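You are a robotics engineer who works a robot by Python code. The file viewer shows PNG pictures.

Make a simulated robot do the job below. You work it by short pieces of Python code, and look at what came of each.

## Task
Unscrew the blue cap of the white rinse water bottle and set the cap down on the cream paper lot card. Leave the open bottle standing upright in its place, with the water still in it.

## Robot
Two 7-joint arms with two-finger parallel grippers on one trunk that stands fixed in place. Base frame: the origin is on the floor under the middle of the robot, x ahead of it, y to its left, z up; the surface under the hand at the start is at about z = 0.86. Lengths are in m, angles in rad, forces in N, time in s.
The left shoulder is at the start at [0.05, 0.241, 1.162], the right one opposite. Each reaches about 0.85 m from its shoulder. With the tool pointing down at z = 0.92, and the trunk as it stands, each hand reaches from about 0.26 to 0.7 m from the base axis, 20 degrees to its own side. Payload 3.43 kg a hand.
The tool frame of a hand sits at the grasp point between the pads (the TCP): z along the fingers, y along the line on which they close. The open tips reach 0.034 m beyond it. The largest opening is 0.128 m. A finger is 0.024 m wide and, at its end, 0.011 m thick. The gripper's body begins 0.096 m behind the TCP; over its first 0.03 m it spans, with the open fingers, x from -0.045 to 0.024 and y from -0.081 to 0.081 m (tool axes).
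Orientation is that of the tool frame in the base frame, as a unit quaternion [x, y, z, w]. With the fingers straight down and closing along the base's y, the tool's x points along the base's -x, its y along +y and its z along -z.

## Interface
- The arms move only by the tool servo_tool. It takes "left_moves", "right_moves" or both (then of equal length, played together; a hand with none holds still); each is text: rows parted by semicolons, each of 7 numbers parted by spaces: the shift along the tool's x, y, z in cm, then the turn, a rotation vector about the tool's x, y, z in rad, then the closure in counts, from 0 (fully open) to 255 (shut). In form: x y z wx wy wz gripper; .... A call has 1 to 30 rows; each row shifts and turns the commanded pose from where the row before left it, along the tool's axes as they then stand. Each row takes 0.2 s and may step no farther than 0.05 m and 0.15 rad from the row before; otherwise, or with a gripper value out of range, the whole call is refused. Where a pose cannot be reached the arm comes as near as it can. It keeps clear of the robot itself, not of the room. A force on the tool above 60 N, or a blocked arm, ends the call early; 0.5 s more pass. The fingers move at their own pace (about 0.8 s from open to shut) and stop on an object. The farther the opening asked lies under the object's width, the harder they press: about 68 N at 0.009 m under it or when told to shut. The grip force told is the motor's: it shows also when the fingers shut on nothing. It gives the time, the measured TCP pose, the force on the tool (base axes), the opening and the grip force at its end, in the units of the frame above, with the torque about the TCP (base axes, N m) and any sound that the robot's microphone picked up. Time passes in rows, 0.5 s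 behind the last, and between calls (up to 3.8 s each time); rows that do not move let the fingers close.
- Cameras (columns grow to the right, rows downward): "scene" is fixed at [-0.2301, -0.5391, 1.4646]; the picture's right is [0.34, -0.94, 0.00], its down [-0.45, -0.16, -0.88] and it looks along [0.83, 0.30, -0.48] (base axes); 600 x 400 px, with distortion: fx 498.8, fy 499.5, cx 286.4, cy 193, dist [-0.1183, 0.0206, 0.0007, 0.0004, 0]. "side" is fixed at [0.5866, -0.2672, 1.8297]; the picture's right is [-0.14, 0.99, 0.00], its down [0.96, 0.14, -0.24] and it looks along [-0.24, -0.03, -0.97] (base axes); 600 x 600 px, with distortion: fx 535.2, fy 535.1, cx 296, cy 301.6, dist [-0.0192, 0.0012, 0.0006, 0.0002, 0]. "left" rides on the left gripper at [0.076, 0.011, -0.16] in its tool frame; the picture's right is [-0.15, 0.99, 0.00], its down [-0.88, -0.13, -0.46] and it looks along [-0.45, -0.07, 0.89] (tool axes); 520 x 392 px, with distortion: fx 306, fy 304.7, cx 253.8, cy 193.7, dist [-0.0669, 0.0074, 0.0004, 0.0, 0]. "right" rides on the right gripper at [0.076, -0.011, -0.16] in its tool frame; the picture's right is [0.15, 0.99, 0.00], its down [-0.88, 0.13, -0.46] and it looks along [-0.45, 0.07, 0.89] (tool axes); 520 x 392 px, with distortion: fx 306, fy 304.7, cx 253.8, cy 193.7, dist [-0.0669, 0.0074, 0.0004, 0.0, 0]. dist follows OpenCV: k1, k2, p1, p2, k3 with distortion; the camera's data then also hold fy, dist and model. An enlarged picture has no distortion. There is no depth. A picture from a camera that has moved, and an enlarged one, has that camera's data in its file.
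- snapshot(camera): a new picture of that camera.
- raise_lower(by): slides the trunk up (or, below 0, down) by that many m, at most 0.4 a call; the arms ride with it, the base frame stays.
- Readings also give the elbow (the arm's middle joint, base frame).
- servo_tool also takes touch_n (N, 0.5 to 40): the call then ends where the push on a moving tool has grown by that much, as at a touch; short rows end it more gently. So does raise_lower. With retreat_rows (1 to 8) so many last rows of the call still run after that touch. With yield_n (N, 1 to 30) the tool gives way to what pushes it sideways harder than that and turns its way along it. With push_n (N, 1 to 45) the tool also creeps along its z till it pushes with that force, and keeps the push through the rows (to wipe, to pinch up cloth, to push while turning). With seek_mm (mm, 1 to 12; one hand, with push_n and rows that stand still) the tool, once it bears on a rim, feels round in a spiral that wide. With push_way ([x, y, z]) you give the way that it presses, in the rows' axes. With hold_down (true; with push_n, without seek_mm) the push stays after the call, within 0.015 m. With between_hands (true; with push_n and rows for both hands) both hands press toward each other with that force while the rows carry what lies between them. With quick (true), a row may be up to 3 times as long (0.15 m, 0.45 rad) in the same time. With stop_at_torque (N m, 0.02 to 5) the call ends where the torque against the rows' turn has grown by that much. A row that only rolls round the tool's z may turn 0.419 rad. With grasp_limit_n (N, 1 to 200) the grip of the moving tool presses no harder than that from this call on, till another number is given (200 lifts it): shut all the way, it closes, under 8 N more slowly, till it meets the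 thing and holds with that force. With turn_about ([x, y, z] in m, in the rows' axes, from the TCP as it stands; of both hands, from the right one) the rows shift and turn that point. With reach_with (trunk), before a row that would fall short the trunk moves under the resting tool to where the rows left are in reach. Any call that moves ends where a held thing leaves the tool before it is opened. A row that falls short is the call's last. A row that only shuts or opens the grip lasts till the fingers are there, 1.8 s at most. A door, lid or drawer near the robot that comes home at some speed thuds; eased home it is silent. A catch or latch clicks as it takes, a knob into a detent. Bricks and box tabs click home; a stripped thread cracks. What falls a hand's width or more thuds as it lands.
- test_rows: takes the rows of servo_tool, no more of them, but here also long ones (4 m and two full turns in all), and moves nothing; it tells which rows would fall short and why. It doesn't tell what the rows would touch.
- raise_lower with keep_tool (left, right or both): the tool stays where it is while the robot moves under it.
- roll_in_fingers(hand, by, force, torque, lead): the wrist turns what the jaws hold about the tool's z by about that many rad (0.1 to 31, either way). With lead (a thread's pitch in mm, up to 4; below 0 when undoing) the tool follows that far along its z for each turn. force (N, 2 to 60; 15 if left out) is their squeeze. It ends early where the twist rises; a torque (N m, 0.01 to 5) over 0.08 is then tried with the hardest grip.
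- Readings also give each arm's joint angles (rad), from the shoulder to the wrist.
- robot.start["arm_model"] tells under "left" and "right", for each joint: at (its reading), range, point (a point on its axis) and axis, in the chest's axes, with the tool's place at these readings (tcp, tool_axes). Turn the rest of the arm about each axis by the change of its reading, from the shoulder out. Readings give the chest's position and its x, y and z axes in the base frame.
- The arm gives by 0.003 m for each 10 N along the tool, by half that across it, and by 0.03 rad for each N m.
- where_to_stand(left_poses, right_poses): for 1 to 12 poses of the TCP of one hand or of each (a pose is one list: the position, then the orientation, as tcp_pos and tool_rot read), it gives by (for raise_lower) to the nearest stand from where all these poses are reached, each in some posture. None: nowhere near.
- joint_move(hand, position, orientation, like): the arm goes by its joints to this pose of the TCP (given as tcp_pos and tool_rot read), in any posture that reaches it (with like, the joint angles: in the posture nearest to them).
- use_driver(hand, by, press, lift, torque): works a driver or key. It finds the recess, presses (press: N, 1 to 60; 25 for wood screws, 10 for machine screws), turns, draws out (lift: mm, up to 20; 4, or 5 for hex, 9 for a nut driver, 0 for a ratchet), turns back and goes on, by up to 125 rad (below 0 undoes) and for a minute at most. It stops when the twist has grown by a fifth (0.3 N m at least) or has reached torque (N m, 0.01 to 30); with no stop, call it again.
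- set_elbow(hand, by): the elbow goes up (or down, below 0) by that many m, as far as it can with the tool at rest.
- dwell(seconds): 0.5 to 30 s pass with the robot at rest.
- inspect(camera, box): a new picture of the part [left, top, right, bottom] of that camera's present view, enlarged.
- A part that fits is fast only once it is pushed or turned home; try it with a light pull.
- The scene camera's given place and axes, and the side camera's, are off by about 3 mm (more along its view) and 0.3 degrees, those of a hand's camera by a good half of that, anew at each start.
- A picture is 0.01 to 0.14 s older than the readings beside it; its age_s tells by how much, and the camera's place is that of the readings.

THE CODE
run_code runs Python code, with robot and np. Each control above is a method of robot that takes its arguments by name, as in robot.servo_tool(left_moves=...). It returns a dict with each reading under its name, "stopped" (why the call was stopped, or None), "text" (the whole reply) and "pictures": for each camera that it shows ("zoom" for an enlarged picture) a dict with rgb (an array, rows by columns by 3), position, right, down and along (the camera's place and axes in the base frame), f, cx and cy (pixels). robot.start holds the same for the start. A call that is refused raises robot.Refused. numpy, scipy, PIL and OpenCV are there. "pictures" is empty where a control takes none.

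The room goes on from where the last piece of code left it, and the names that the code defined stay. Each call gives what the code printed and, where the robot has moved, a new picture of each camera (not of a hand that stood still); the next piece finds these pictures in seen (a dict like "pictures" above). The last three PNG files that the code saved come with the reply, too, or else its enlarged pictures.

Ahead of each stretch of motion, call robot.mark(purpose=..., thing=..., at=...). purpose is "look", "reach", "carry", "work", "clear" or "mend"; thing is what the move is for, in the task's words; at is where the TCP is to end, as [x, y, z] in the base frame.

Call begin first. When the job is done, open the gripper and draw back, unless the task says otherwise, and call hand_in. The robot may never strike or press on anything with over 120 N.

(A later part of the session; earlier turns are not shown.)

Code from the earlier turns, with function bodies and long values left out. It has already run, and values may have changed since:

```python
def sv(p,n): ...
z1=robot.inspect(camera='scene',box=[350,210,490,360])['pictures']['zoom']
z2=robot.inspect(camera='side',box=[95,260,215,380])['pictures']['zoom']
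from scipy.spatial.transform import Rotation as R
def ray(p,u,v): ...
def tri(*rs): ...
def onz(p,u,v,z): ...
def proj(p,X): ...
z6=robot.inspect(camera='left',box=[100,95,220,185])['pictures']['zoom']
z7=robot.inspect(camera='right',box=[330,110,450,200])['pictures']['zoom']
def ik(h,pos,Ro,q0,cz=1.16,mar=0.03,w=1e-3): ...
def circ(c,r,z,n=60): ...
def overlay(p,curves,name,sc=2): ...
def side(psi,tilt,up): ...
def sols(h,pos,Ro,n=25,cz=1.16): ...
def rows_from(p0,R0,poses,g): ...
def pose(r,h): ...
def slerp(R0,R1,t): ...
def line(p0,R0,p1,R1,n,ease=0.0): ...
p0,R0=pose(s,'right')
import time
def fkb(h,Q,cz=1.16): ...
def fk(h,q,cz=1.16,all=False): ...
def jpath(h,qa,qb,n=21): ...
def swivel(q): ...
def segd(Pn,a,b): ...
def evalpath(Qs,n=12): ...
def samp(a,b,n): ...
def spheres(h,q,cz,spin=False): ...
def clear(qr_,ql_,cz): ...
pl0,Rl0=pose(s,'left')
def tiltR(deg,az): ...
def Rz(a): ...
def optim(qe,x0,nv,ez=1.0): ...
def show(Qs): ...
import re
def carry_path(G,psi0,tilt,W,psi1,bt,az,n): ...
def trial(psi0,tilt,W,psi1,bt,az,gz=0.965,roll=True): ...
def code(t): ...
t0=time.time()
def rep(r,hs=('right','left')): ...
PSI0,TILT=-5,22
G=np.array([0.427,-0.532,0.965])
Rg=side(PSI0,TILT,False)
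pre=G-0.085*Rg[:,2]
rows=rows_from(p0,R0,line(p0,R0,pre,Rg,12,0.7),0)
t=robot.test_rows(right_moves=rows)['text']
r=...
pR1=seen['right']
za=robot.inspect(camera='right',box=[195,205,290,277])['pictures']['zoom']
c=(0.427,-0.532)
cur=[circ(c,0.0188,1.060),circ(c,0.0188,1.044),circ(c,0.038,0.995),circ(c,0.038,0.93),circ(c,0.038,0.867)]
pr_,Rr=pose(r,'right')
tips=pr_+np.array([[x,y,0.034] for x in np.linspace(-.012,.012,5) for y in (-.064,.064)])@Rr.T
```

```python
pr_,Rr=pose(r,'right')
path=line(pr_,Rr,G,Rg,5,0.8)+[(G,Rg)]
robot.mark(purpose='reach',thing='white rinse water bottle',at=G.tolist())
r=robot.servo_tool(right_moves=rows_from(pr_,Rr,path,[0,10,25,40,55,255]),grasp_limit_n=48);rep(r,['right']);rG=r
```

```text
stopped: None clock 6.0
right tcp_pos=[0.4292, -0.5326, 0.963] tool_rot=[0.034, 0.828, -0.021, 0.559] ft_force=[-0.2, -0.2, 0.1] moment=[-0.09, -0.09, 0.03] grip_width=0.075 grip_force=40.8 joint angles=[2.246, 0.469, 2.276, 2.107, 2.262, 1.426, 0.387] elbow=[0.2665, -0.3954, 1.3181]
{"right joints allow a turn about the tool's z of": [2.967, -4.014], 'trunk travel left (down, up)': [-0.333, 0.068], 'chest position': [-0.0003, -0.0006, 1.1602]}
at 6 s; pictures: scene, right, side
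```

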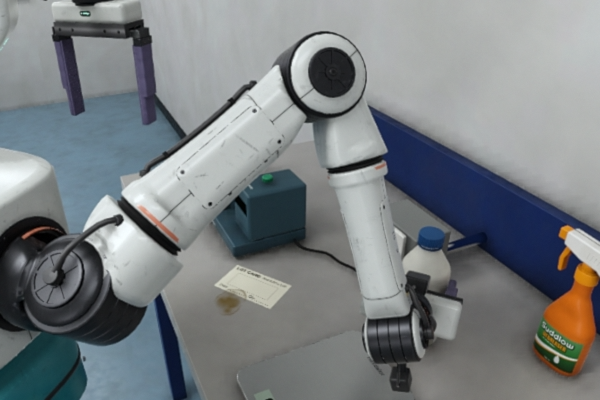

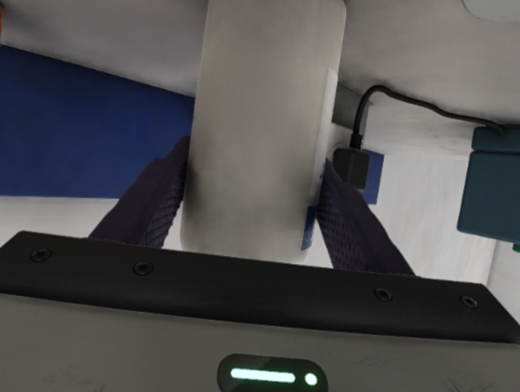

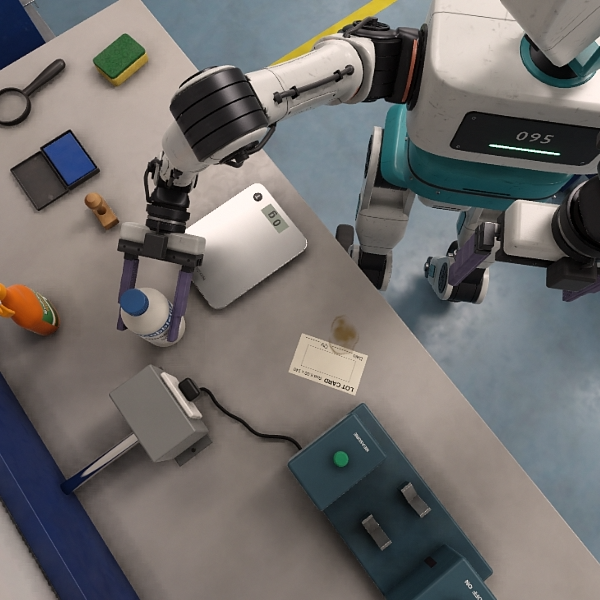

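```python
zs=robot.inspect(camera='side',box=[95,260,215,380])['pictures']['zoom']
zc=robot.inspect(camera='scene',box=[350,210,490,360])['pictures']['zoom']
def bluec(p,box):
    im=np.asarray(p['rgb']).astype(float);m=(im[...,2]>im[...,0]*1.5+8)&(im[...,1]>im[...,0]*1.25+5)
    M=np.zeros_like(m);M[box[1]:box[3],box[0]:box[2]]=1;ys,xs=np.nonzero(m&M);return xs.mean(),ys.mean(),len(xs)
print(bluec(z2,[120,130,290,290]),bluec(zs,[120,130,290,290]),bluec(z1,[280,38,360,112]),bluec(zc,[280,38,360,112]))
refR=robot.snapshot(camera='right')['pictures']['right']
pG,RG=pose(rG,'right')
cap_in_R=RG.T@(np.array([0.427,-0.532,1.059])-pG);ax_in_R=RG.T@np.array([0,0,1.])
cmd={'right':(G+(pre-pr_),Rg@Rr.T@Rg),'left':(pl0,Rl0)}
W=np.array([0.37,-0.195,1.03]);T=tiltR(13,80);Rw=T@side(63,TILT,False)
def carry_pose(t):
    p=G+(W-G)*t;p[0]+=0.015*np.sin(np.pi*t)
    return p,tiltR(13*t*t,80)@side(PSI0+(63-PSI0)*(1-(1-t)**1.3),TILT,False)
sm=lambda t:(lambda u:3*u*u-2*u**3)(np.clip(t,0,1))
N=29;rp=[]
for i in range(1,N+1):
    p,Rm=carry_pose(sm((i-2)/21));p[2]=G[2]+0.045*sm(i/7)+0.02*sm((i-4)/17);rp.append((p,Rm))
a=Rw@ax_in_R;capW=W+Rw@cap_in_R;hover=capW+a*(0.034+0.015)
lp=[]
for i in range(1,N+1):
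    t=i/N;lp.append((pl0+(hover-pl0)*(0.5*t+0.5*sm(t)),tiltR(13*t,80)@Rl0@Rz(4.0*t)))
rr=rows_from(*cmd['right'],rp,255);ll=rows_from(*cmd['left'],lp,np.linspace(5,140,N))
t=robot.test_rows(right_moves=rr,left_moves=ll)['text'];print(t,capW,a)
if t.startswith('every'):
    robot.mark(purpose='carry',thing='white rinse water bottle',at=W.tolist())
    r=robot.servo_tool(right_moves=rr,left_moves=ll);rep(r);cmd={'right':rp[-1],'left':lp[-1]};print(cmd['left'][0])
```

```text
(np.float64(199.1099516031458), np.float64(208.17770719903206), 13224) (np.float64(193.04253563390847), np.float64(208.68627156789196), 13330) (np.float64(319.4445061043285), np.float64(73.22807991120976), 3604) (np.float64(323.01949152542375), np.float64(73.11610169491526), 3540)
every row is in reach [ 0.3721 -0.1753  1.124 ] [0.0365 0.2236 0.974 ]
stopped: None clock 12.4
right tcp_pos=[0.3707, -0.1942, 1.0306] tool_rot=[-0.478, 0.745, 0.221, 0.41] ft_force=[0.6, 0.1, -3.8] moment=[0.04, -0.03, 0.04] grip_width=0.075 grip_force=40.3 joint angles=[2.468, -0.284, 2.407, 2.402, 1.576, 1.59, 0.264] elbow=[0.2496, -0.167, 1.3912]
left tcp_pos=[0.3748, -0.1646, 1.1713] tool_rot=[0.903, -0.415, 0.031, 0.109] ft_force=[1.1, -0.1, 0.0] moment=[-0.02, -0.01, -0.02] grip_width=0.0568 grip_force=0.2 joint angles=[1.936, -0.22, -1.185, 1.101, 1.84, -1.772, -2.548] elbow=[0.3261, 0.1553, 1.2771]
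{"left joints allow a turn about the tool's z of": [0.349, -4.363], "right joints allow a turn about the tool's z of": [2.618, -3.142], 'trunk travel left (down, up)': [-0.333, 0.068], 'chest position': [-0.0001, -0.0006, 1.1598]}
[ 0.3739 -0.1643  1.1717]
at 12 s; pictures: scene, right, left, side, 242_zoom.png, 243_zoom.png
```

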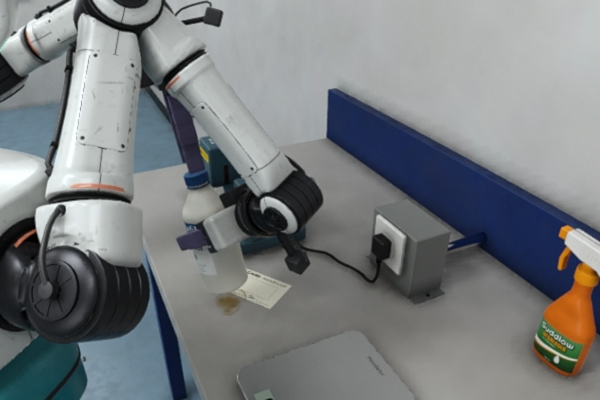

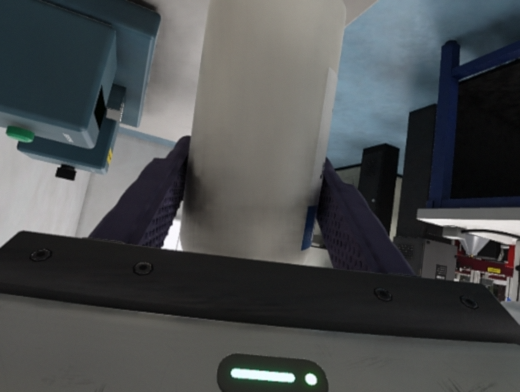

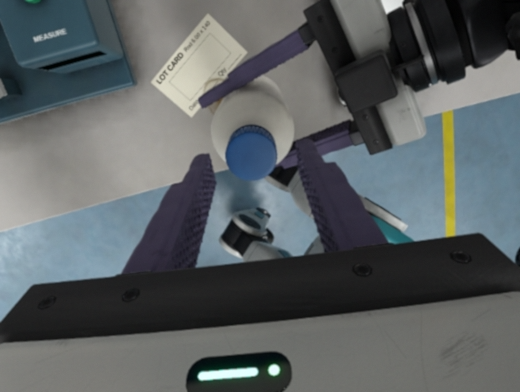

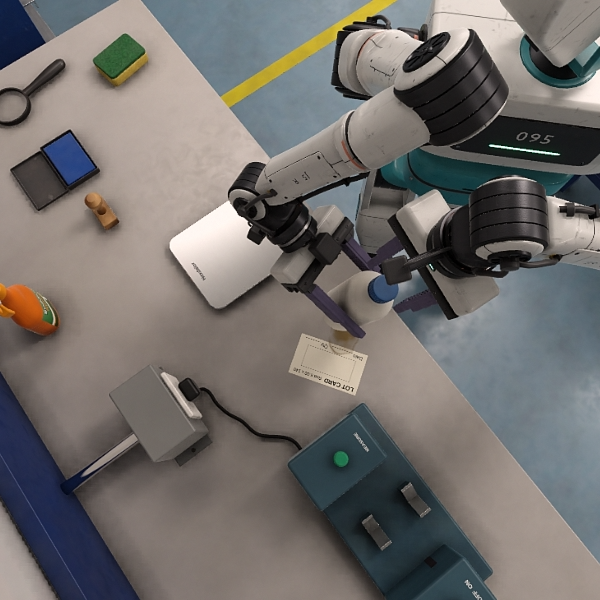

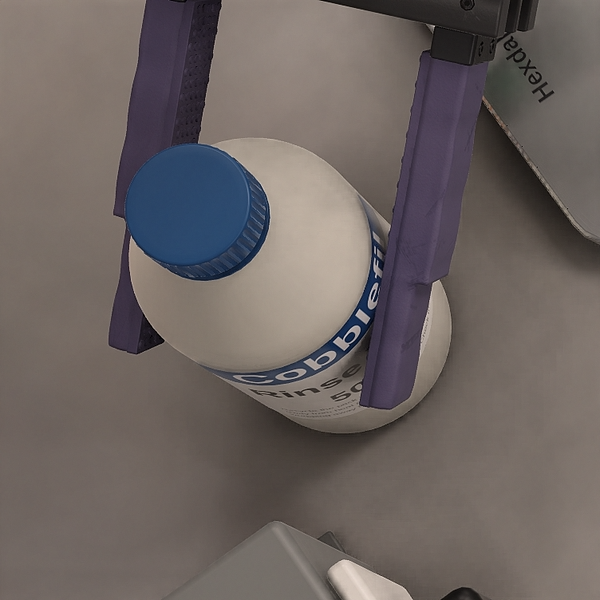

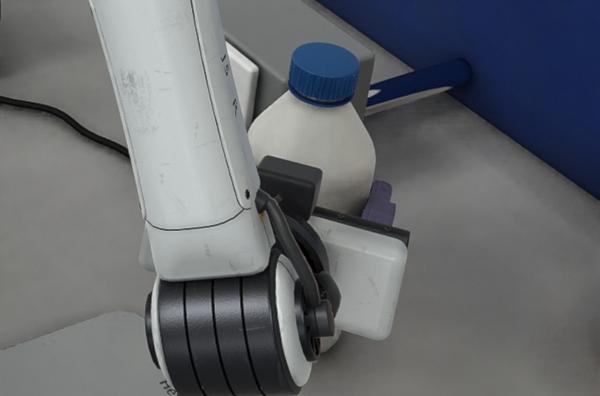

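```python
pl_,Rl=pose(r,'left');pr_,Rr=pose(r,'right');rH=r
def circ3(c,ax,rad,n=48):
    u=np.cross(ax,[1,0,0]);u/=np.linalg.norm(u);v=np.cross(ax,u);t=np.linspace(0,2*np.pi,n)[:,None];return c+rad*(np.cos(t)*u+np.sin(t)*v)
def tipsof(r,h):
    p,Rm=pose(r,h);w=r[h+'_grip_width']/2
    return p+np.array([[x,y,0.034] for x in np.linspace(-.012,.012,9) for y in (-w,w)]+[[x,y,z] for x in (-.012,.012) for y in (-w,w) for z in np.linspace(0.01,0.03,5)])@Rm.T
cap_in_R=RG.T@(np.array([0.4273,-0.5338,1.059])-pG)
capW=pr_+Rr@cap_in_R;a=Rr@ax_in_R
print('cap in left tool',Rl.T@(capW-pl_),Rl.T@a)
zl=robot.inspect(camera='left',box=[180,95,330,208])['pictures']['zoom']
zc=robot.inspect(camera='scene',box=[150,140,250,207])['pictures']['zoom']
zs=robot.inspect(camera='side',box=[335,235,435,335])['pictures']['zoom']
cur=[circ3(capW,a,0.0188),circ3(capW-0.0155*a,a,0.0188),tipsof(r,'left')]
for i,z in enumerate([zl,zc,zs]): overlay(z,cur,f'z{i}.png')
```

```text
cap in left tool [ 0.0008 -0.0016  0.0478] [ 0.0023 -0.0052 -1.    ]
at 12 s; pictures: z0.png, z1.png, z2.png
```

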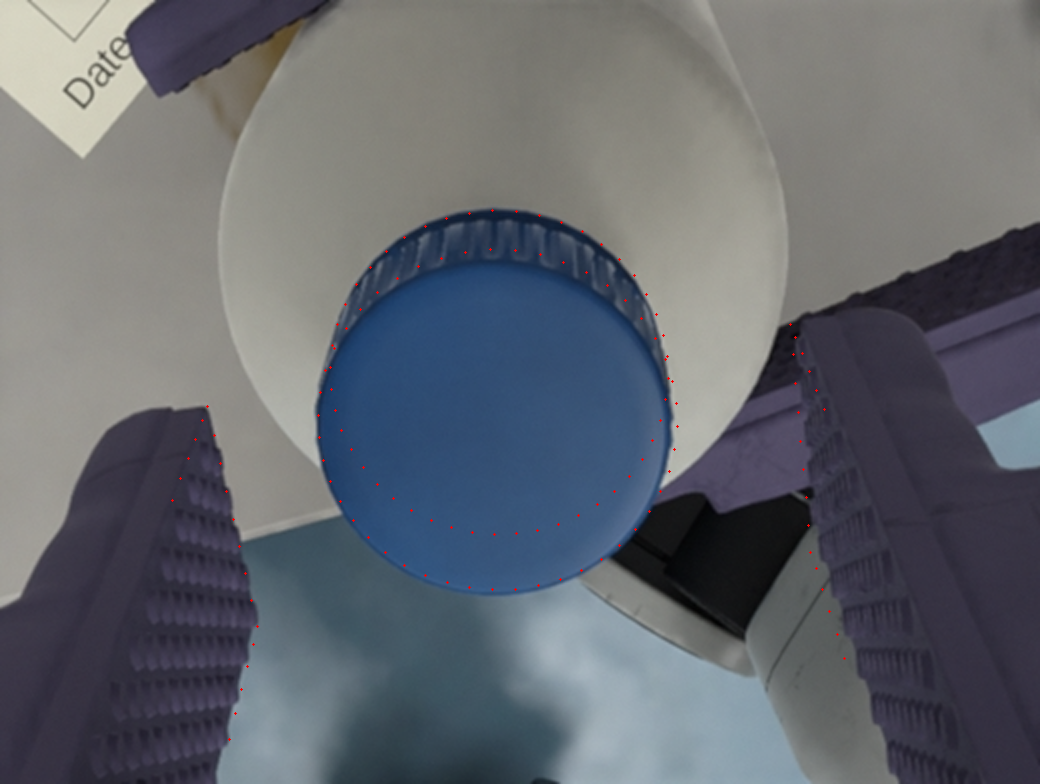

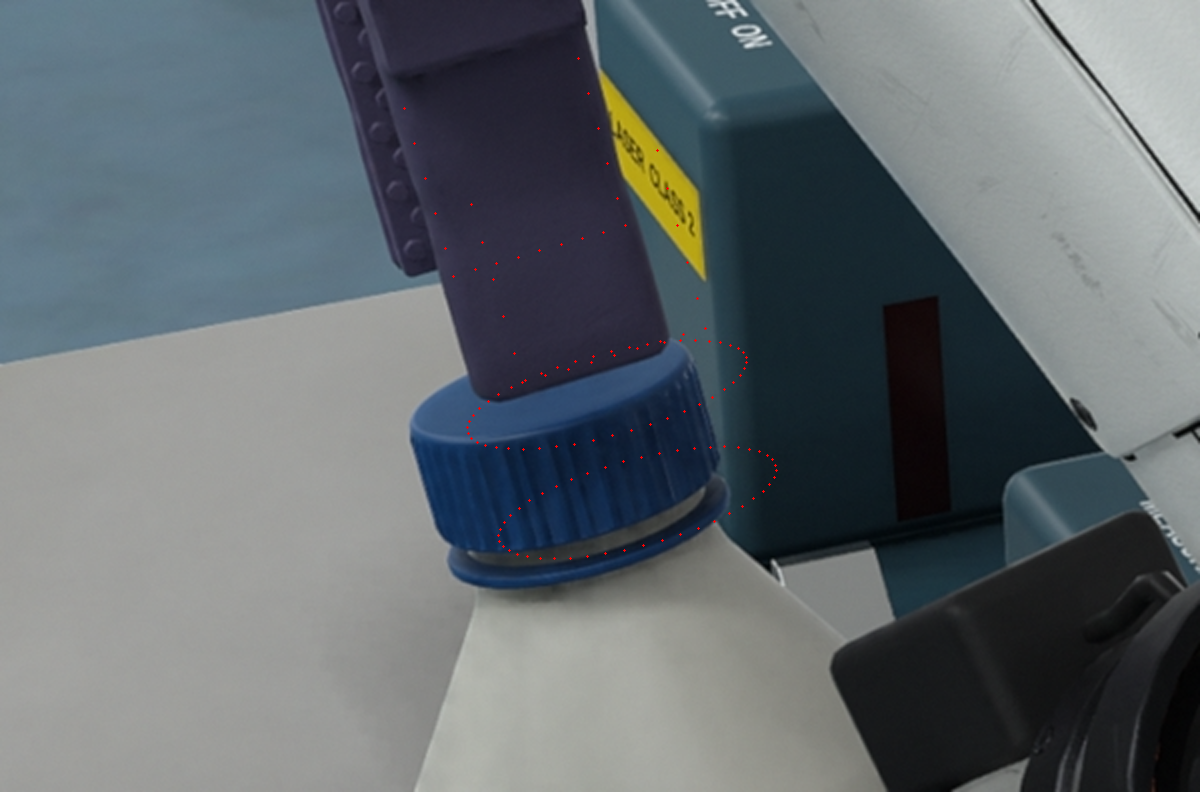

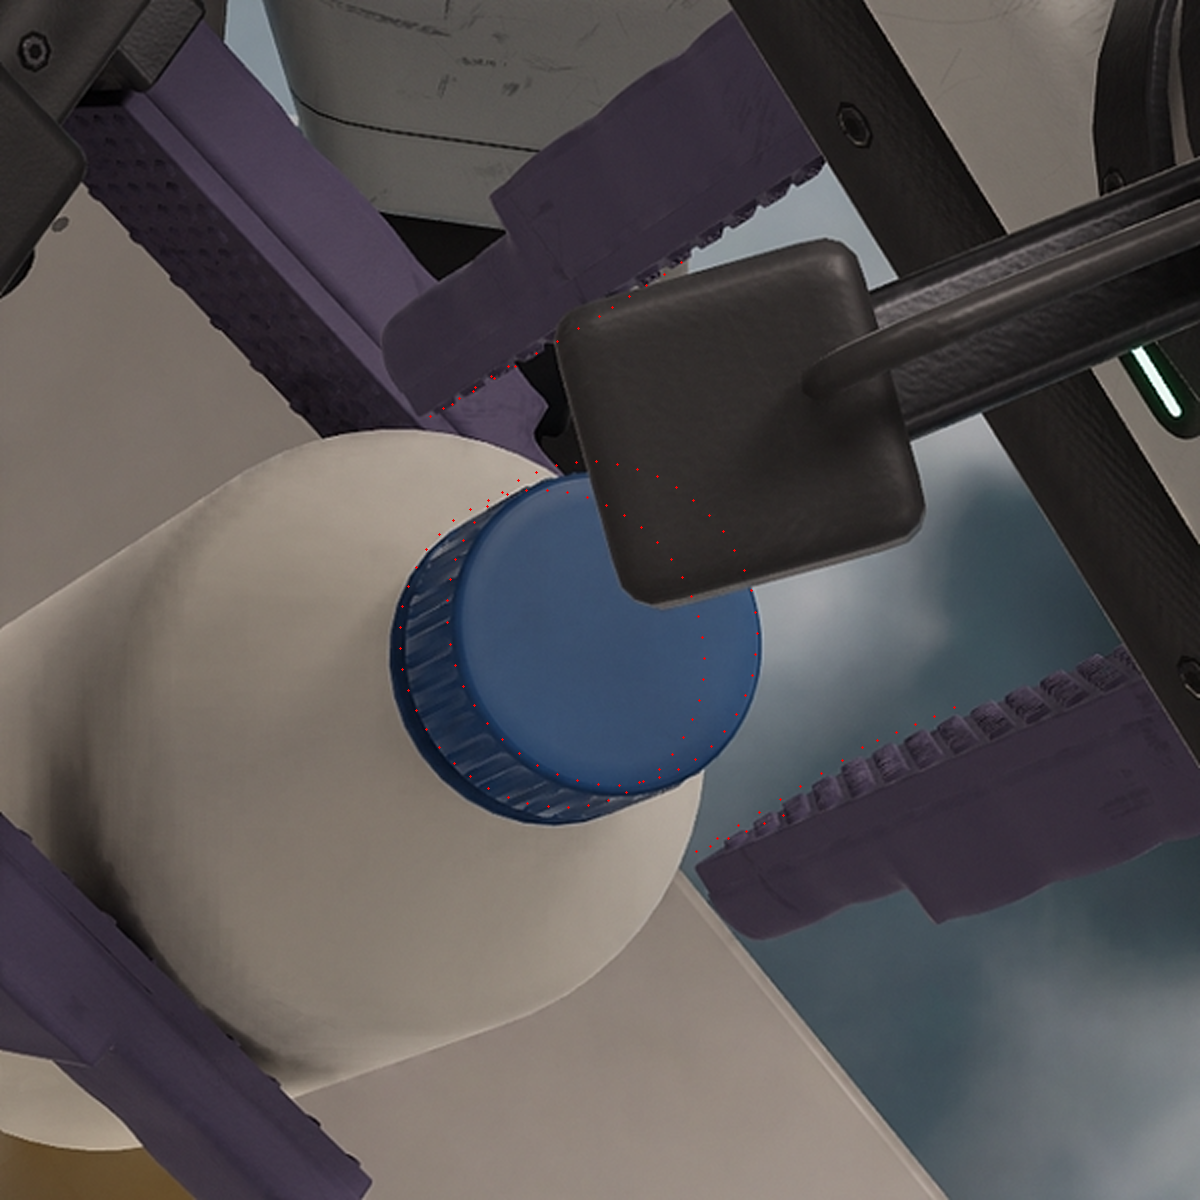

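```python
d=np.array([0.0,-0.002,0.0262]);pc,Rc=cmd['left'];tg=pc+Rc@d
path=line(pc,Rc,tg,Rc,4,0.9)+[(tg,Rc)]
ll=rows_from(pc,Rc,path,[140,143,148,155,255])
print(robot.test_rows(left_moves=ll+'; '+'; '.join(['0 0 -0.018 0 0 -0.385 255']*14))['text'])
t=robot.test_rows(left_moves=ll)['text'];print(t)
if t.startswith('every'):
    robot.mark(purpose='reach',thing='blue cap',at=tg.tolist())
    r=robot.servo_tool(left_moves=ll,grasp_limit_n=55);rep(r);cmd['left']=path[-1];print(tg)
    zl=robot.inspect(camera='left',box=[180,110,330,223])['pictures']['zoom']
    zc=robot.inspect(camera='scene',box=[150,140,250,207])['pictures']['zoom']
```

```text
every row is in reach
every row is in reach
stopped: None clock 14.3
right tcp_pos=[0.3706, -0.1944, 1.0308] tool_rot=[-0.478, 0.744, 0.223, 0.41] ft_force=[0.1, -0.3, -3.0] moment=[0.04, 0.03, -0.03] grip_width=0.075 grip_force=41.0 joint angles=[2.468, -0.283, 2.405, 2.402, 1.574, 1.59, 0.265] elbow=[0.2496, -0.167, 1.3912]
left tcp_pos=[0.3753, -0.1686, 1.1439] tool_rot=[0.903, -0.414, 0.029, 0.108] ft_force=[0.4, 0.8, -0.2] moment=[0.04, -0.07, 0.03] grip_width=0.0361 grip_force=50.7 joint angles=[1.895, -0.211, -1.23, 1.152, 1.829, -1.721, -2.532] elbow=[0.3309, 0.1604, 1.264]
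{"left joints allow a turn about the tool's z of": [0.349, -5.934], 'trunk travel left (down, up)': [-0.333, 0.068], 'chest position': [-0.0003, -0.0006, 1.1596]}
[ 0.3744 -0.1689  1.1458]
at 14 s; pictures: scene, left, side, 254_zoom.png, 255_zoom.png
```

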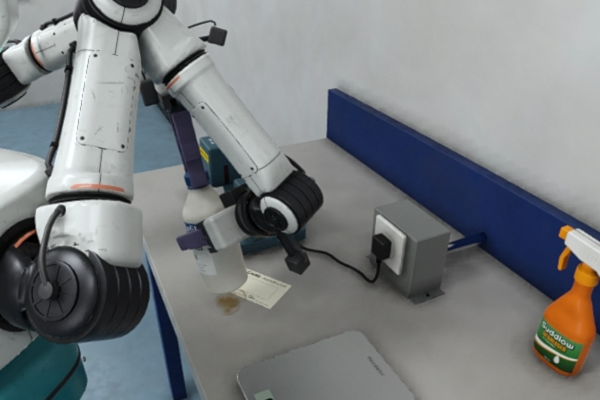

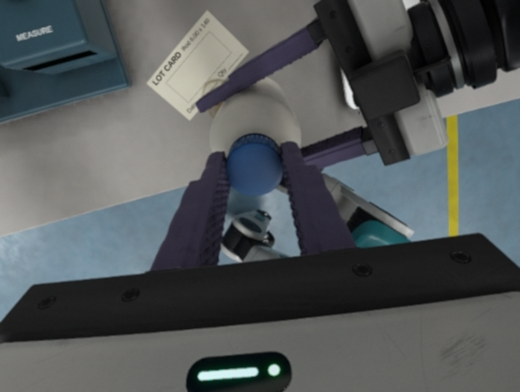

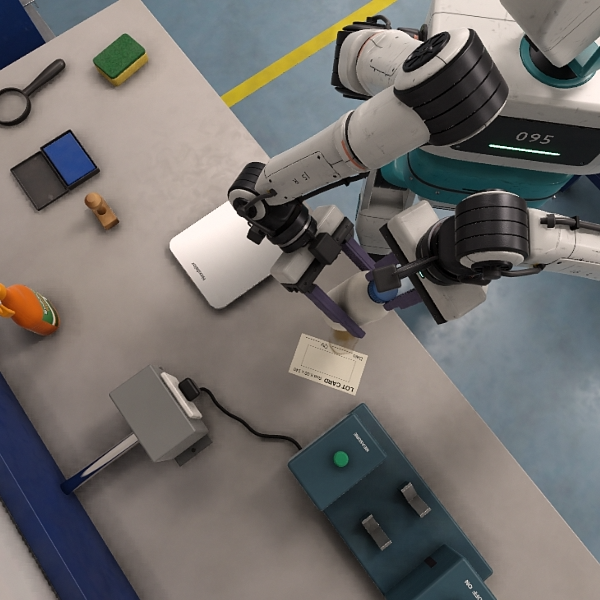

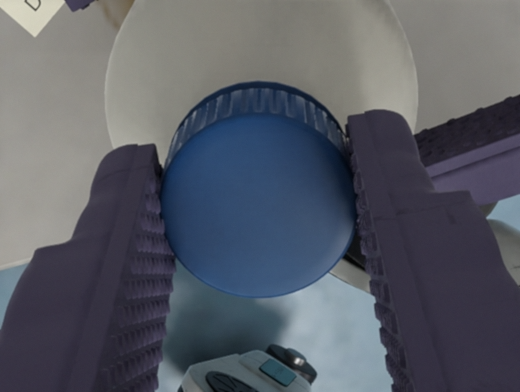

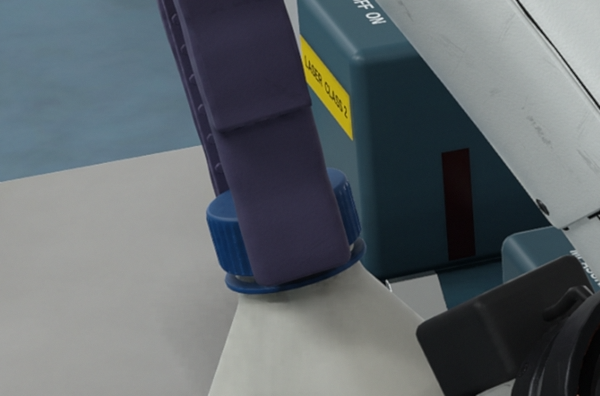

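```python
def screw(angs,lead):
    p,Rm=cmd['left'];out=[]
    for an in angs:
        p=p-Rm[:,2]*lead*an/(2*np.pi);Rm=Rm@Rz(-an);out.append((p,Rm))
    return out
path=screw([0.08,0.15,0.25,0.35,0.4,0.4,0.4,0.4,0.35],0.003)
robot.mark(purpose='work',thing='blue cap',at=path[-1][0].tolist())
r=robot.servo_tool(left_moves=rows_from(*cmd['left'],path,255));rep(r);cmd['left']=path[-1];print(path[-1][0])
zl=robot.inspect(camera='left',box=[180,110,330,223])['pictures']['zoom']
zc=robot.inspect(camera='scene',box=[150,140,250,207])['pictures']['zoom']
```

```text
stopped: None clock 16.6
right tcp_pos=[0.3707, -0.1937, 1.031] tool_rot=[-0.481, 0.741, 0.219, 0.414] ft_force=[0.7, 2.7, -2.2] moment=[-0.05, -0.3, 0.05] grip_width=0.075 grip_force=41.1 joint angles=[2.464, -0.281, 2.409, 2.403, 1.581, 1.59, 0.248] elbow=[0.2491, -0.1669, 1.3866]
left tcp_pos=[0.3749, -0.1676, 1.1465] tool_rot=[0.569, 0.814, -0.107, 0.047] ft_force=[-0.7, -1.7, -1.2] moment=[-0.12, 0.35, -0.08] grip_width=0.0361 grip_force=51.2 joint angles=[2.058, -0.169, -1.461, 1.15, 2.094, -1.559, 0.178] elbow=[0.3185, 0.1676, 1.3056]
{"left joints allow a turn about the tool's z of": [3.142, -3.142], 'trunk travel left (down, up)': [-0.333, 0.068], 'chest position': [0.0007, -0.0001, 1.162]}
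[ 0.3744 -0.1686  1.1471]
at 17 s; pictures: scene, left, side, 258_zoom.png, 259_zoom.png
```

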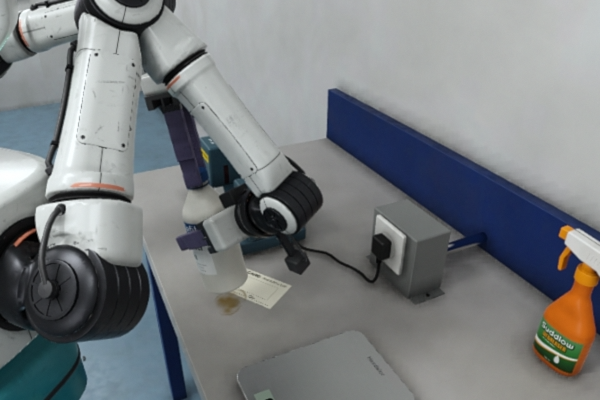

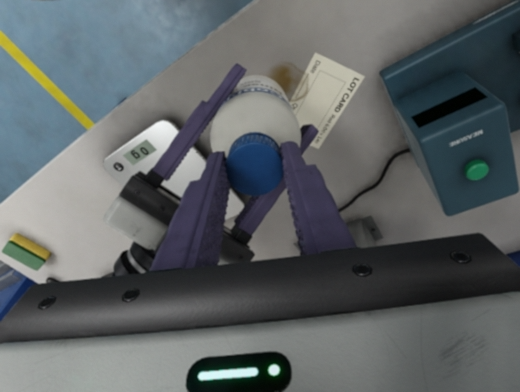

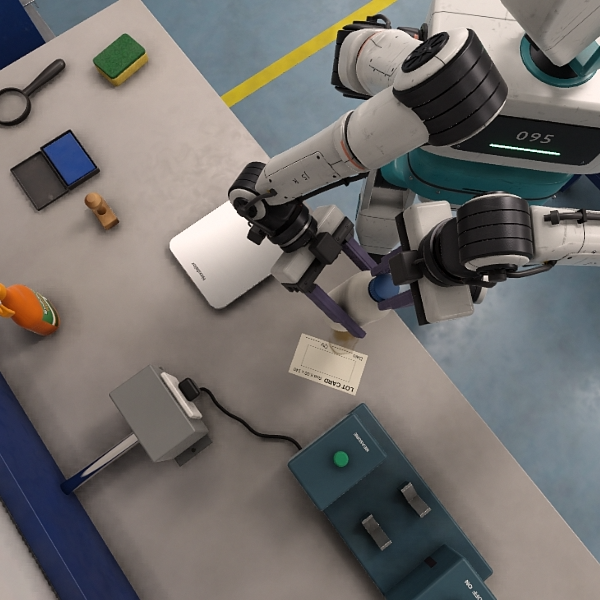

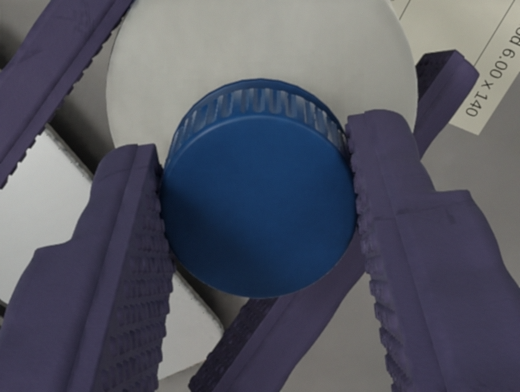

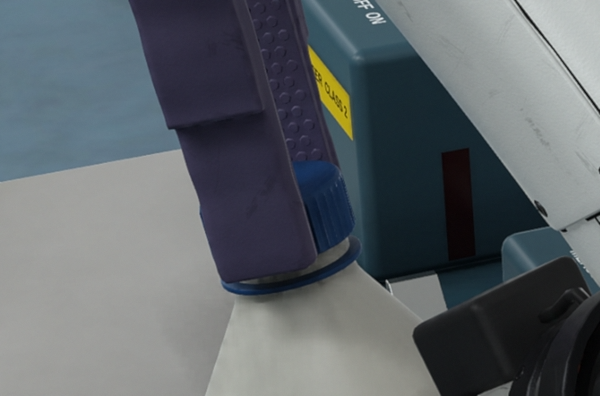

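```python
path=screw([0.3,0.4,0.41,0.41,0.41,0.4,0.35],0.003)
ll=rows_from(*cmd['left'],path,255);t=robot.test_rows(left_moves=ll)['text'];print(t)
if t.startswith('every'):
    robot.mark(purpose='work',thing='blue cap',at=path[-1][0].tolist())
    r=robot.servo_tool(left_moves=ll);rep(r);cmd['left']=path[-1];print(path[-1][0])
    zl=robot.inspect(camera='left',box=[180,110,330,223])['pictures']['zoom']
    zc=robot.inspect(camera='scene',box=[150,140,250,207])['pictures']['zoom']
```

```text
every row is in reach
stopped: None clock 18.5
right tcp_pos=[0.3703, -0.1946, 1.0307] tool_rot=[-0.478, 0.744, 0.221, 0.412] ft_force=[-1.0, -1.8, -3.6] moment=[0.14, -0.13, -0.02] grip_width=0.075 grip_force=41.0 joint angles=[2.464, -0.279, 2.405, 2.402, 1.576, 1.592, 0.257] elbow=[0.2502, -0.1672, 1.3889]
left tcp_pos=[0.3755, -0.17, 1.148] tool_rot=[-0.665, 0.738, -0.07, -0.089] ft_force=[0.9, 1.9, 1.0] moment=[0.01, -0.02, 0.01] grip_width=0.0361 grip_force=51.0 joint angles=[2.288, -0.185, -1.773, 1.145, 2.452, -1.391, 2.719] elbow=[0.2797, 0.1638, 1.3568]
{"left joints allow a turn about the tool's z of": [5.934, -0.349], 'trunk travel left (down, up)': [-0.333, 0.068], 'chest position': [0.0, -0.0004, 1.1625]}
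[ 0.3745 -0.1683  1.1483]
at 18 s; pictures: scene, left, side, 263_zoom.png, 264_zoom.png
```

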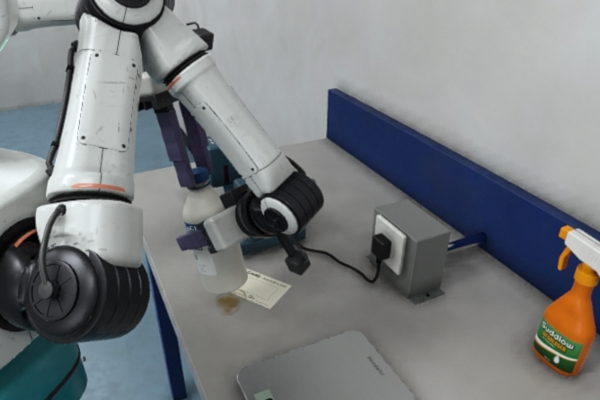

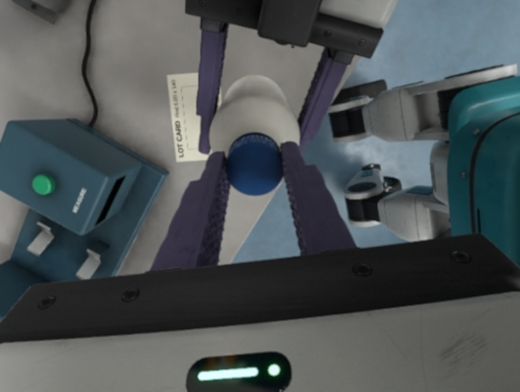

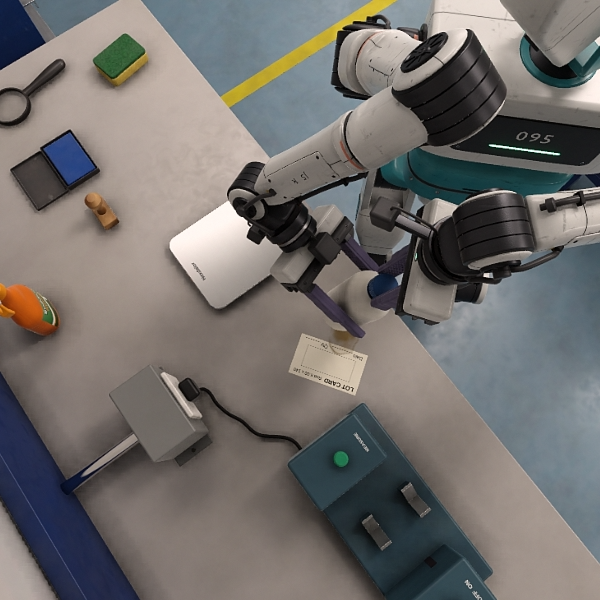

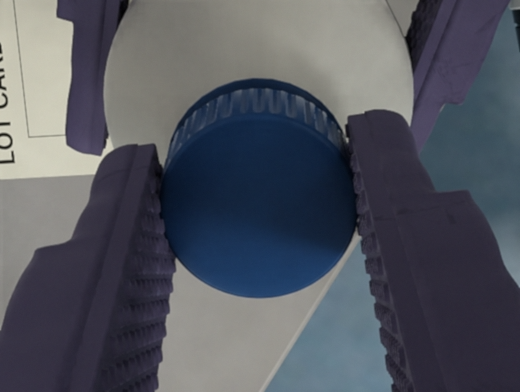

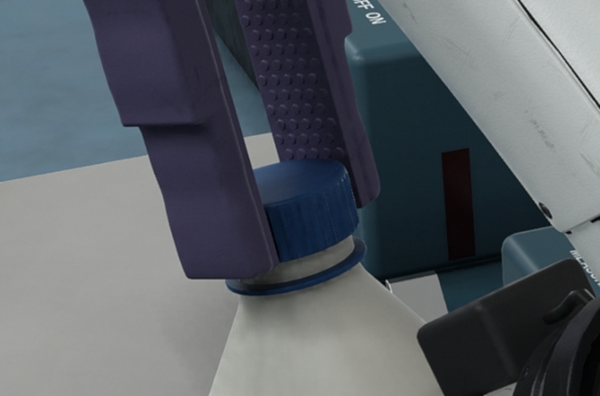

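```python
pc,Rc=cmd['left'];ds=np.cumsum([0.0015,0.0015,0.0015,0.0015,0.002,0.003,0.004,0.004,0.004])
path=[(pc-Rc[:,2]*d,Rc) for d in ds]
ll=rows_from(pc,Rc,path,255);t=robot.test_rows(left_moves=ll)['text'];print(t);rB=r
if t.startswith('every'):
    robot.mark(purpose='work',thing='blue cap',at=path[-1][0].tolist())
    r=robot.servo_tool(left_moves=ll,touch_n=5);rep(r);print(path[-1][0])
    if not r['stopped']: cmd['left']=path[-1]
    zl=robot.inspect(camera='left',box=[180,110,330,223])['pictures']['zoom']
    zc=robot.inspect(camera='scene',box=[150,140,250,207])['pictures']['zoom']
```

```text
every row is in reach
stopped: None clock 20.6
right tcp_pos=[0.3705, -0.1942, 1.0307] tool_rot=[-0.478, 0.744, 0.221, 0.411] ft_force=[1.1, 0.9, -3.9] moment=[0.05, -0.03, 0.0] grip_width=0.075 grip_force=40.8 joint angles=[2.466, -0.283, 2.407, 2.402, 1.576, 1.59, 0.262] elbow=[0.2496, -0.1665, 1.3885]
left tcp_pos=[0.3765, -0.1642, 1.1704] tool_rot=[-0.662, 0.741, -0.07, -0.09] ft_force=[-0.3, -0.6, 0.4] moment=[-0.02, 0.0, -0.02] grip_width=0.0361 grip_force=51.0 joint angles=[2.306, -0.18, -1.745, 1.098, 2.461, -1.452, 2.7] elbow=[0.2789, 0.1678, 1.362]
{"left joints allow a turn about the tool's z of": [0.524, -0.349], 'trunk travel left (down, up)': [-0.333, 0.068], 'chest position': [-0.0001, -0.0003, 1.1625]}
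[ 0.3754 -0.1632  1.1708]
at 21 s; pictures: scene, left, side, 268_zoom.png, 269_zoom.png
```

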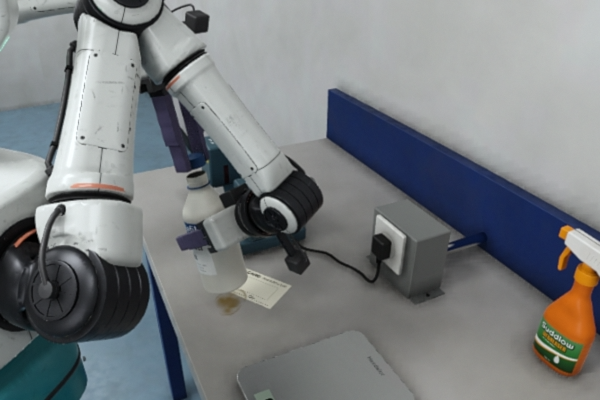

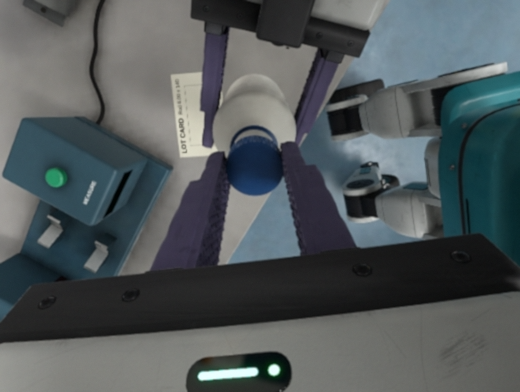

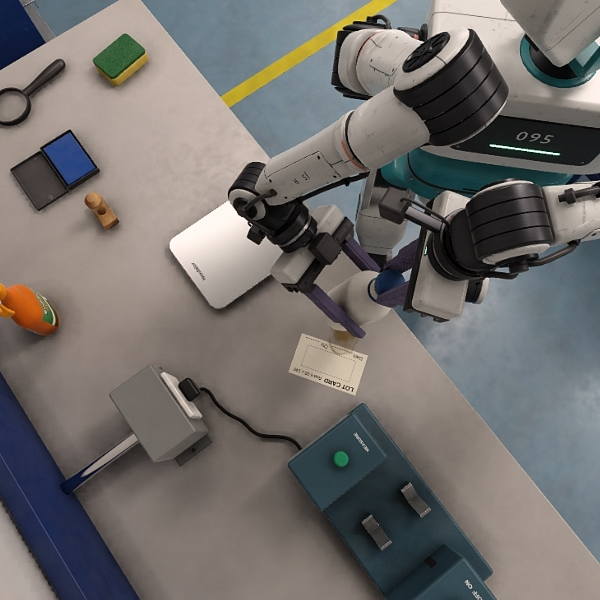

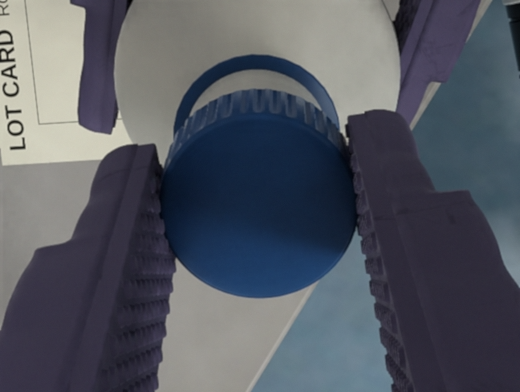

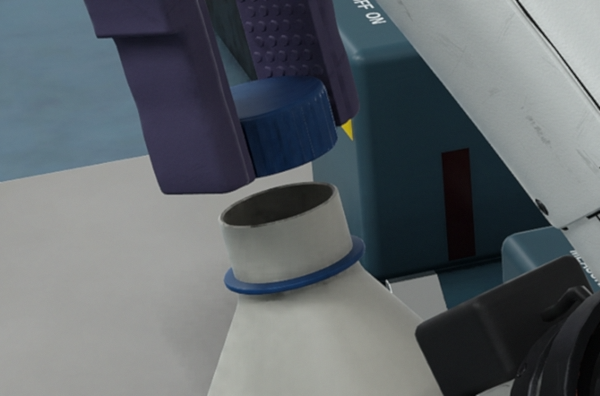

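```python
zd1=robot.inspect(camera='side',box=[275,390,425,540])['pictures']['zoom']
zd2=robot.inspect(camera='left',box=[0,80,220,246])['pictures']['zoom']
sv(zd1,'z0.png');sv(zd2,'z1.png')
card=np.array([0.450,-0.2245]);ul=np.array([0.19,0.982]);uw=np.array([0.982,-0.19])
RIM=0.0352
def place_pose(xy,lean,az,yawaz=None,gap=0.0):
    d=np.array([np.cos(np.radians(az)),np.sin(np.radians(az)),0]);ya=np.radians(az if yawaz is None else yawaz)
    x=-np.array([np.cos(ya),np.sin(ya),0]);z=np.array([0,0,-1.]);Rb=np.stack([x,np.cross(z,x),z],1)
    Ro=R.from_rotvec(np.cross(z,d)*lean).as_matrix()@Rb
    return np.array([*xy,0.86+0.0188*np.sin(lean)+gap])-RIM*Ro[:,2],Ro
def back_path(ts):
    o=[]
    for t in ts:
        p,Rm=carry_pose(t);p[2]=G[2]+0.02+0.045*(1-(1-t)**2);o.append((p,Rm))
    return o
pc,Rc=cmd['left'];t0=time.time()
for al,ac in [(0.034,-0.008),(0.025,-0.006),(0.012,-0.003)]:
    xy=card+al*ul+ac*uw
    for lean in [0.17,0.22,0.27,0.32]:
        o=[]
        for az in [-45,-55,-65,-75]:
            pp,Rp=place_pose(xy,lean,az,gap=-0.004)
            lp=[(pc,Rc),(pc,Rc),(pc+(pp-pc)*[0.4,0.3,0.3],slerp(Rc,Rp,0.6)),(pp+[0,0,0.05],Rp),(pp,Rp)]
            rp=back_path([0.75,0.5,0.25,0,0])
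            o.append(code(robot.test_rows(right_moves=rows_from(*cmd['right'],rp,255),left_moves=rows_from(pc,Rc,lp,255))['text']))
        print(xy,lean,o,round(time.time()-t0))
```

```text
[ 0.4486 -0.1896] 0.17 ['  ok   ', '  ok   ', '  ok   ', '  ok   '] 0
[ 0.4486 -0.1896] 0.22 ['  ok   ', '  ok   ', '  ok   ', '  ok   '] 1
[ 0.4486 -0.1896] 0.27 ['  ok   ', '  ok   ', '  ok   ', '  ok   '] 1
[ 0.4486 -0.1896] 0.32 ['  ok   ', '  ok   ', '  ok   ', '  ok   '] 2
[ 0.4489 -0.1988] 0.17 ['Lb4    ', '  ok   ', '  ok   ', '  ok   '] 2
[ 0.4489 -0.1988] 0.22 ['  ok   ', '  ok   ', '  ok   ', '  ok   '] 2
[ 0.4489 -0.1988] 0.27 ['  ok   ', '  ok   ', '  ok   ', '  ok   '] 3
[ 0.4489 -0.1988] 0.32 ['  ok   ', '  ok   ', '  ok   ', '  ok   '] 3
[ 0.4493 -0.2121] 0.17 ['Lb4    ', 'Lb4    ', 'Lb4    ', 'Lb4    '] 4
[ 0.4493 -0.2121] 0.22 ['Lb4    ', '  ok   ', '  ok   ', '  ok   '] 4
[ 0.4493 -0.2121] 0.27 ['  ok   ', '  ok   ', '  ok   ', '  ok   '] 5
[ 0.4493 -0.2121] 0.32 ['  ok   ', '  ok   ', '  ok   ', '  ok   '] 5
at 21 s; pictures: scene, side, z0.png, z1.png
```

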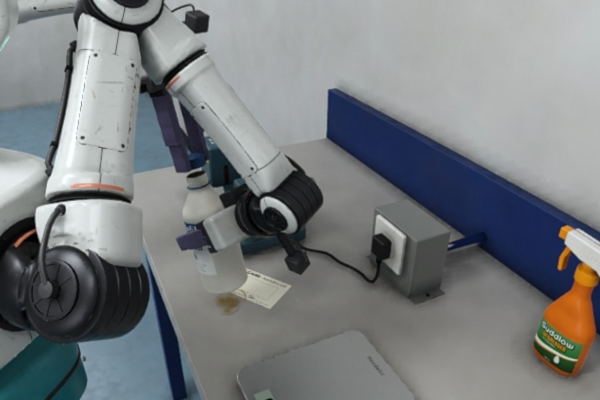

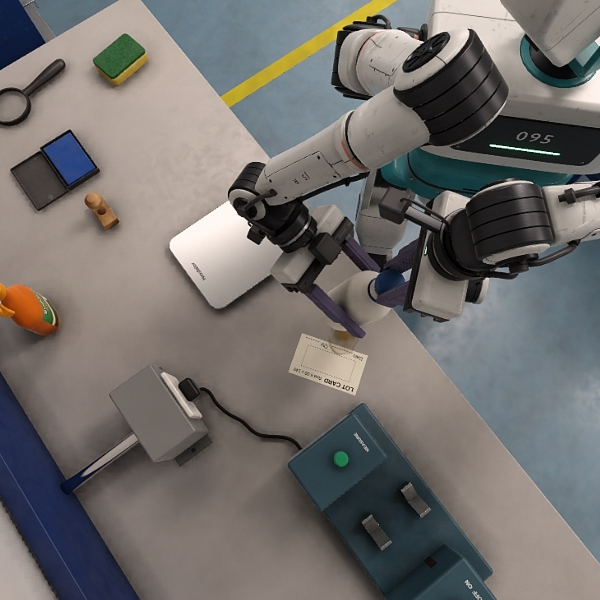

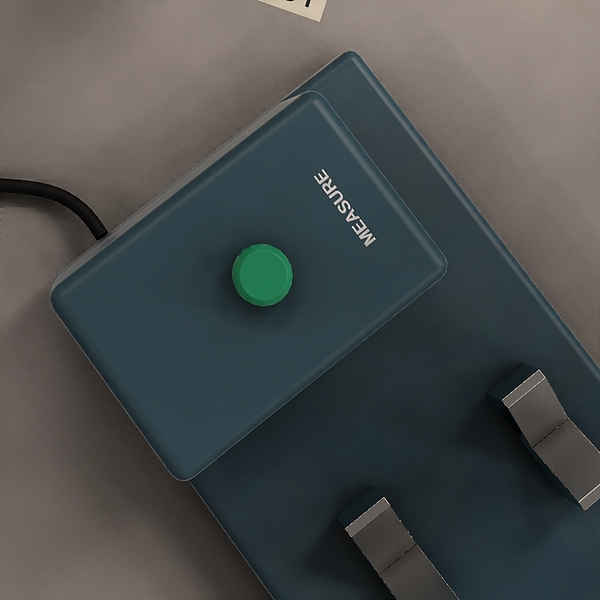

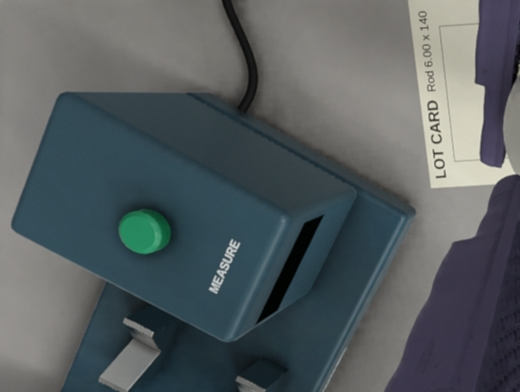

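```python
for a_,b_ in [((316,93),(289,216)),((445,267),(228,340)),((52,296),(60,94)),((354,53),(414,210))]: print(tri(ray(zd1,*a_),ray(zd2,*b_)))
print('card corner',onz(zd2,430,188,0.86),tri(ray(zd2,430,188),ray(z6,403,330),ray(z7,294,332)))
print('card corner',tri(ray(z6,92,150),ray(z7,140,106)),tri(ray(z6,395,164),ray(z7,381,195)))
for al,ac in [(0.034,-0.008),(0.030,-0.008)]:
    xy=card+al*ul+ac*uw
    for lean in [0.10,0.12,0.14]:
        o=[]
        for az in [-50,-60,-70,-85]:
            pp,Rp=place_pose(xy,lean,az,gap=-0.004)
            lp=[(pc,Rc),(pc,Rc),(pc+(pp-pc)*[0.4,0.3,0.3],slerp(Rc,Rp,0.6)),(pp+[0,0,0.05],Rp),(pp,Rp)]
            rp=back_path([0.75,0.5,0.25,0,0])
            o.append(code(robot.test_rows(right_moves=rows_from(*cmd['right'],rp,255),left_moves=rows_from(pc,Rc,lp,255))['text']))
        print(xy,lean,o)
pl_,Rl=pose(r,'left')
box=np.array([[x,y,z] for x in (-.024,.024) for y in (-.085,.085) for z in np.linspace(-.096,-.16,8)])
zs=robot.inspect(camera='side',box=[340,180,500,340])['pictures']['zoom'];overlay(zs,[pl_+box@Rl.T],'z0.png')
```

```text
(array([ 0.5421, -0.1841,  0.9847]), [0.0015, 0.0015])
(array([ 0.5998, -0.1274,  0.9867]), [0.0009, 0.0009])
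(array([ 0.6315, -0.2739,  0.9891]), [0.001, 0.001])
(array([ 0.5155, -0.1584,  0.8599]), [0.003, 0.003])
card corner [ 0.499  -0.1737  0.86  ] (array([ 0.5011, -0.1723,  0.8551]), [0.0013, 0.0009, 0.0012])
card corner (array([ 0.4021, -0.2825,  0.8548]), [0.0013, 0.0013]) (array([ 0.4268, -0.1569,  0.8543]), [0.0011, 0.0011])
[ 0.4486 -0.1896] 0.1 ['Lb4    ', 'Lb4    ', 'Lb4    ', 'Lb4    ']
[ 0.4486 -0.1896] 0.12 ['Lb4    ', 'Lb4    ', 'Lb4    ', 'Lb4    ']
[ 0.4486 -0.1896] 0.14 ['  ok   ', '  ok   ', '  ok   ', '  ok   ']
[ 0.4478 -0.1935] 0.1 ['Lb4    ', 'Lb4    ', 'Lb4    ', 'Lb4    ']
[ 0.4478 -0.1935] 0.12 ['Lb4    ', 'Lb4    ', 'Lb4    ', 'Lb4    ']
[ 0.4478 -0.1935] 0.14 ['Lb4    ', 'Lb4    ', 'Lb4    ', 'Lb4    ']
at 21 s; pictures: scene, side, z0.png
```

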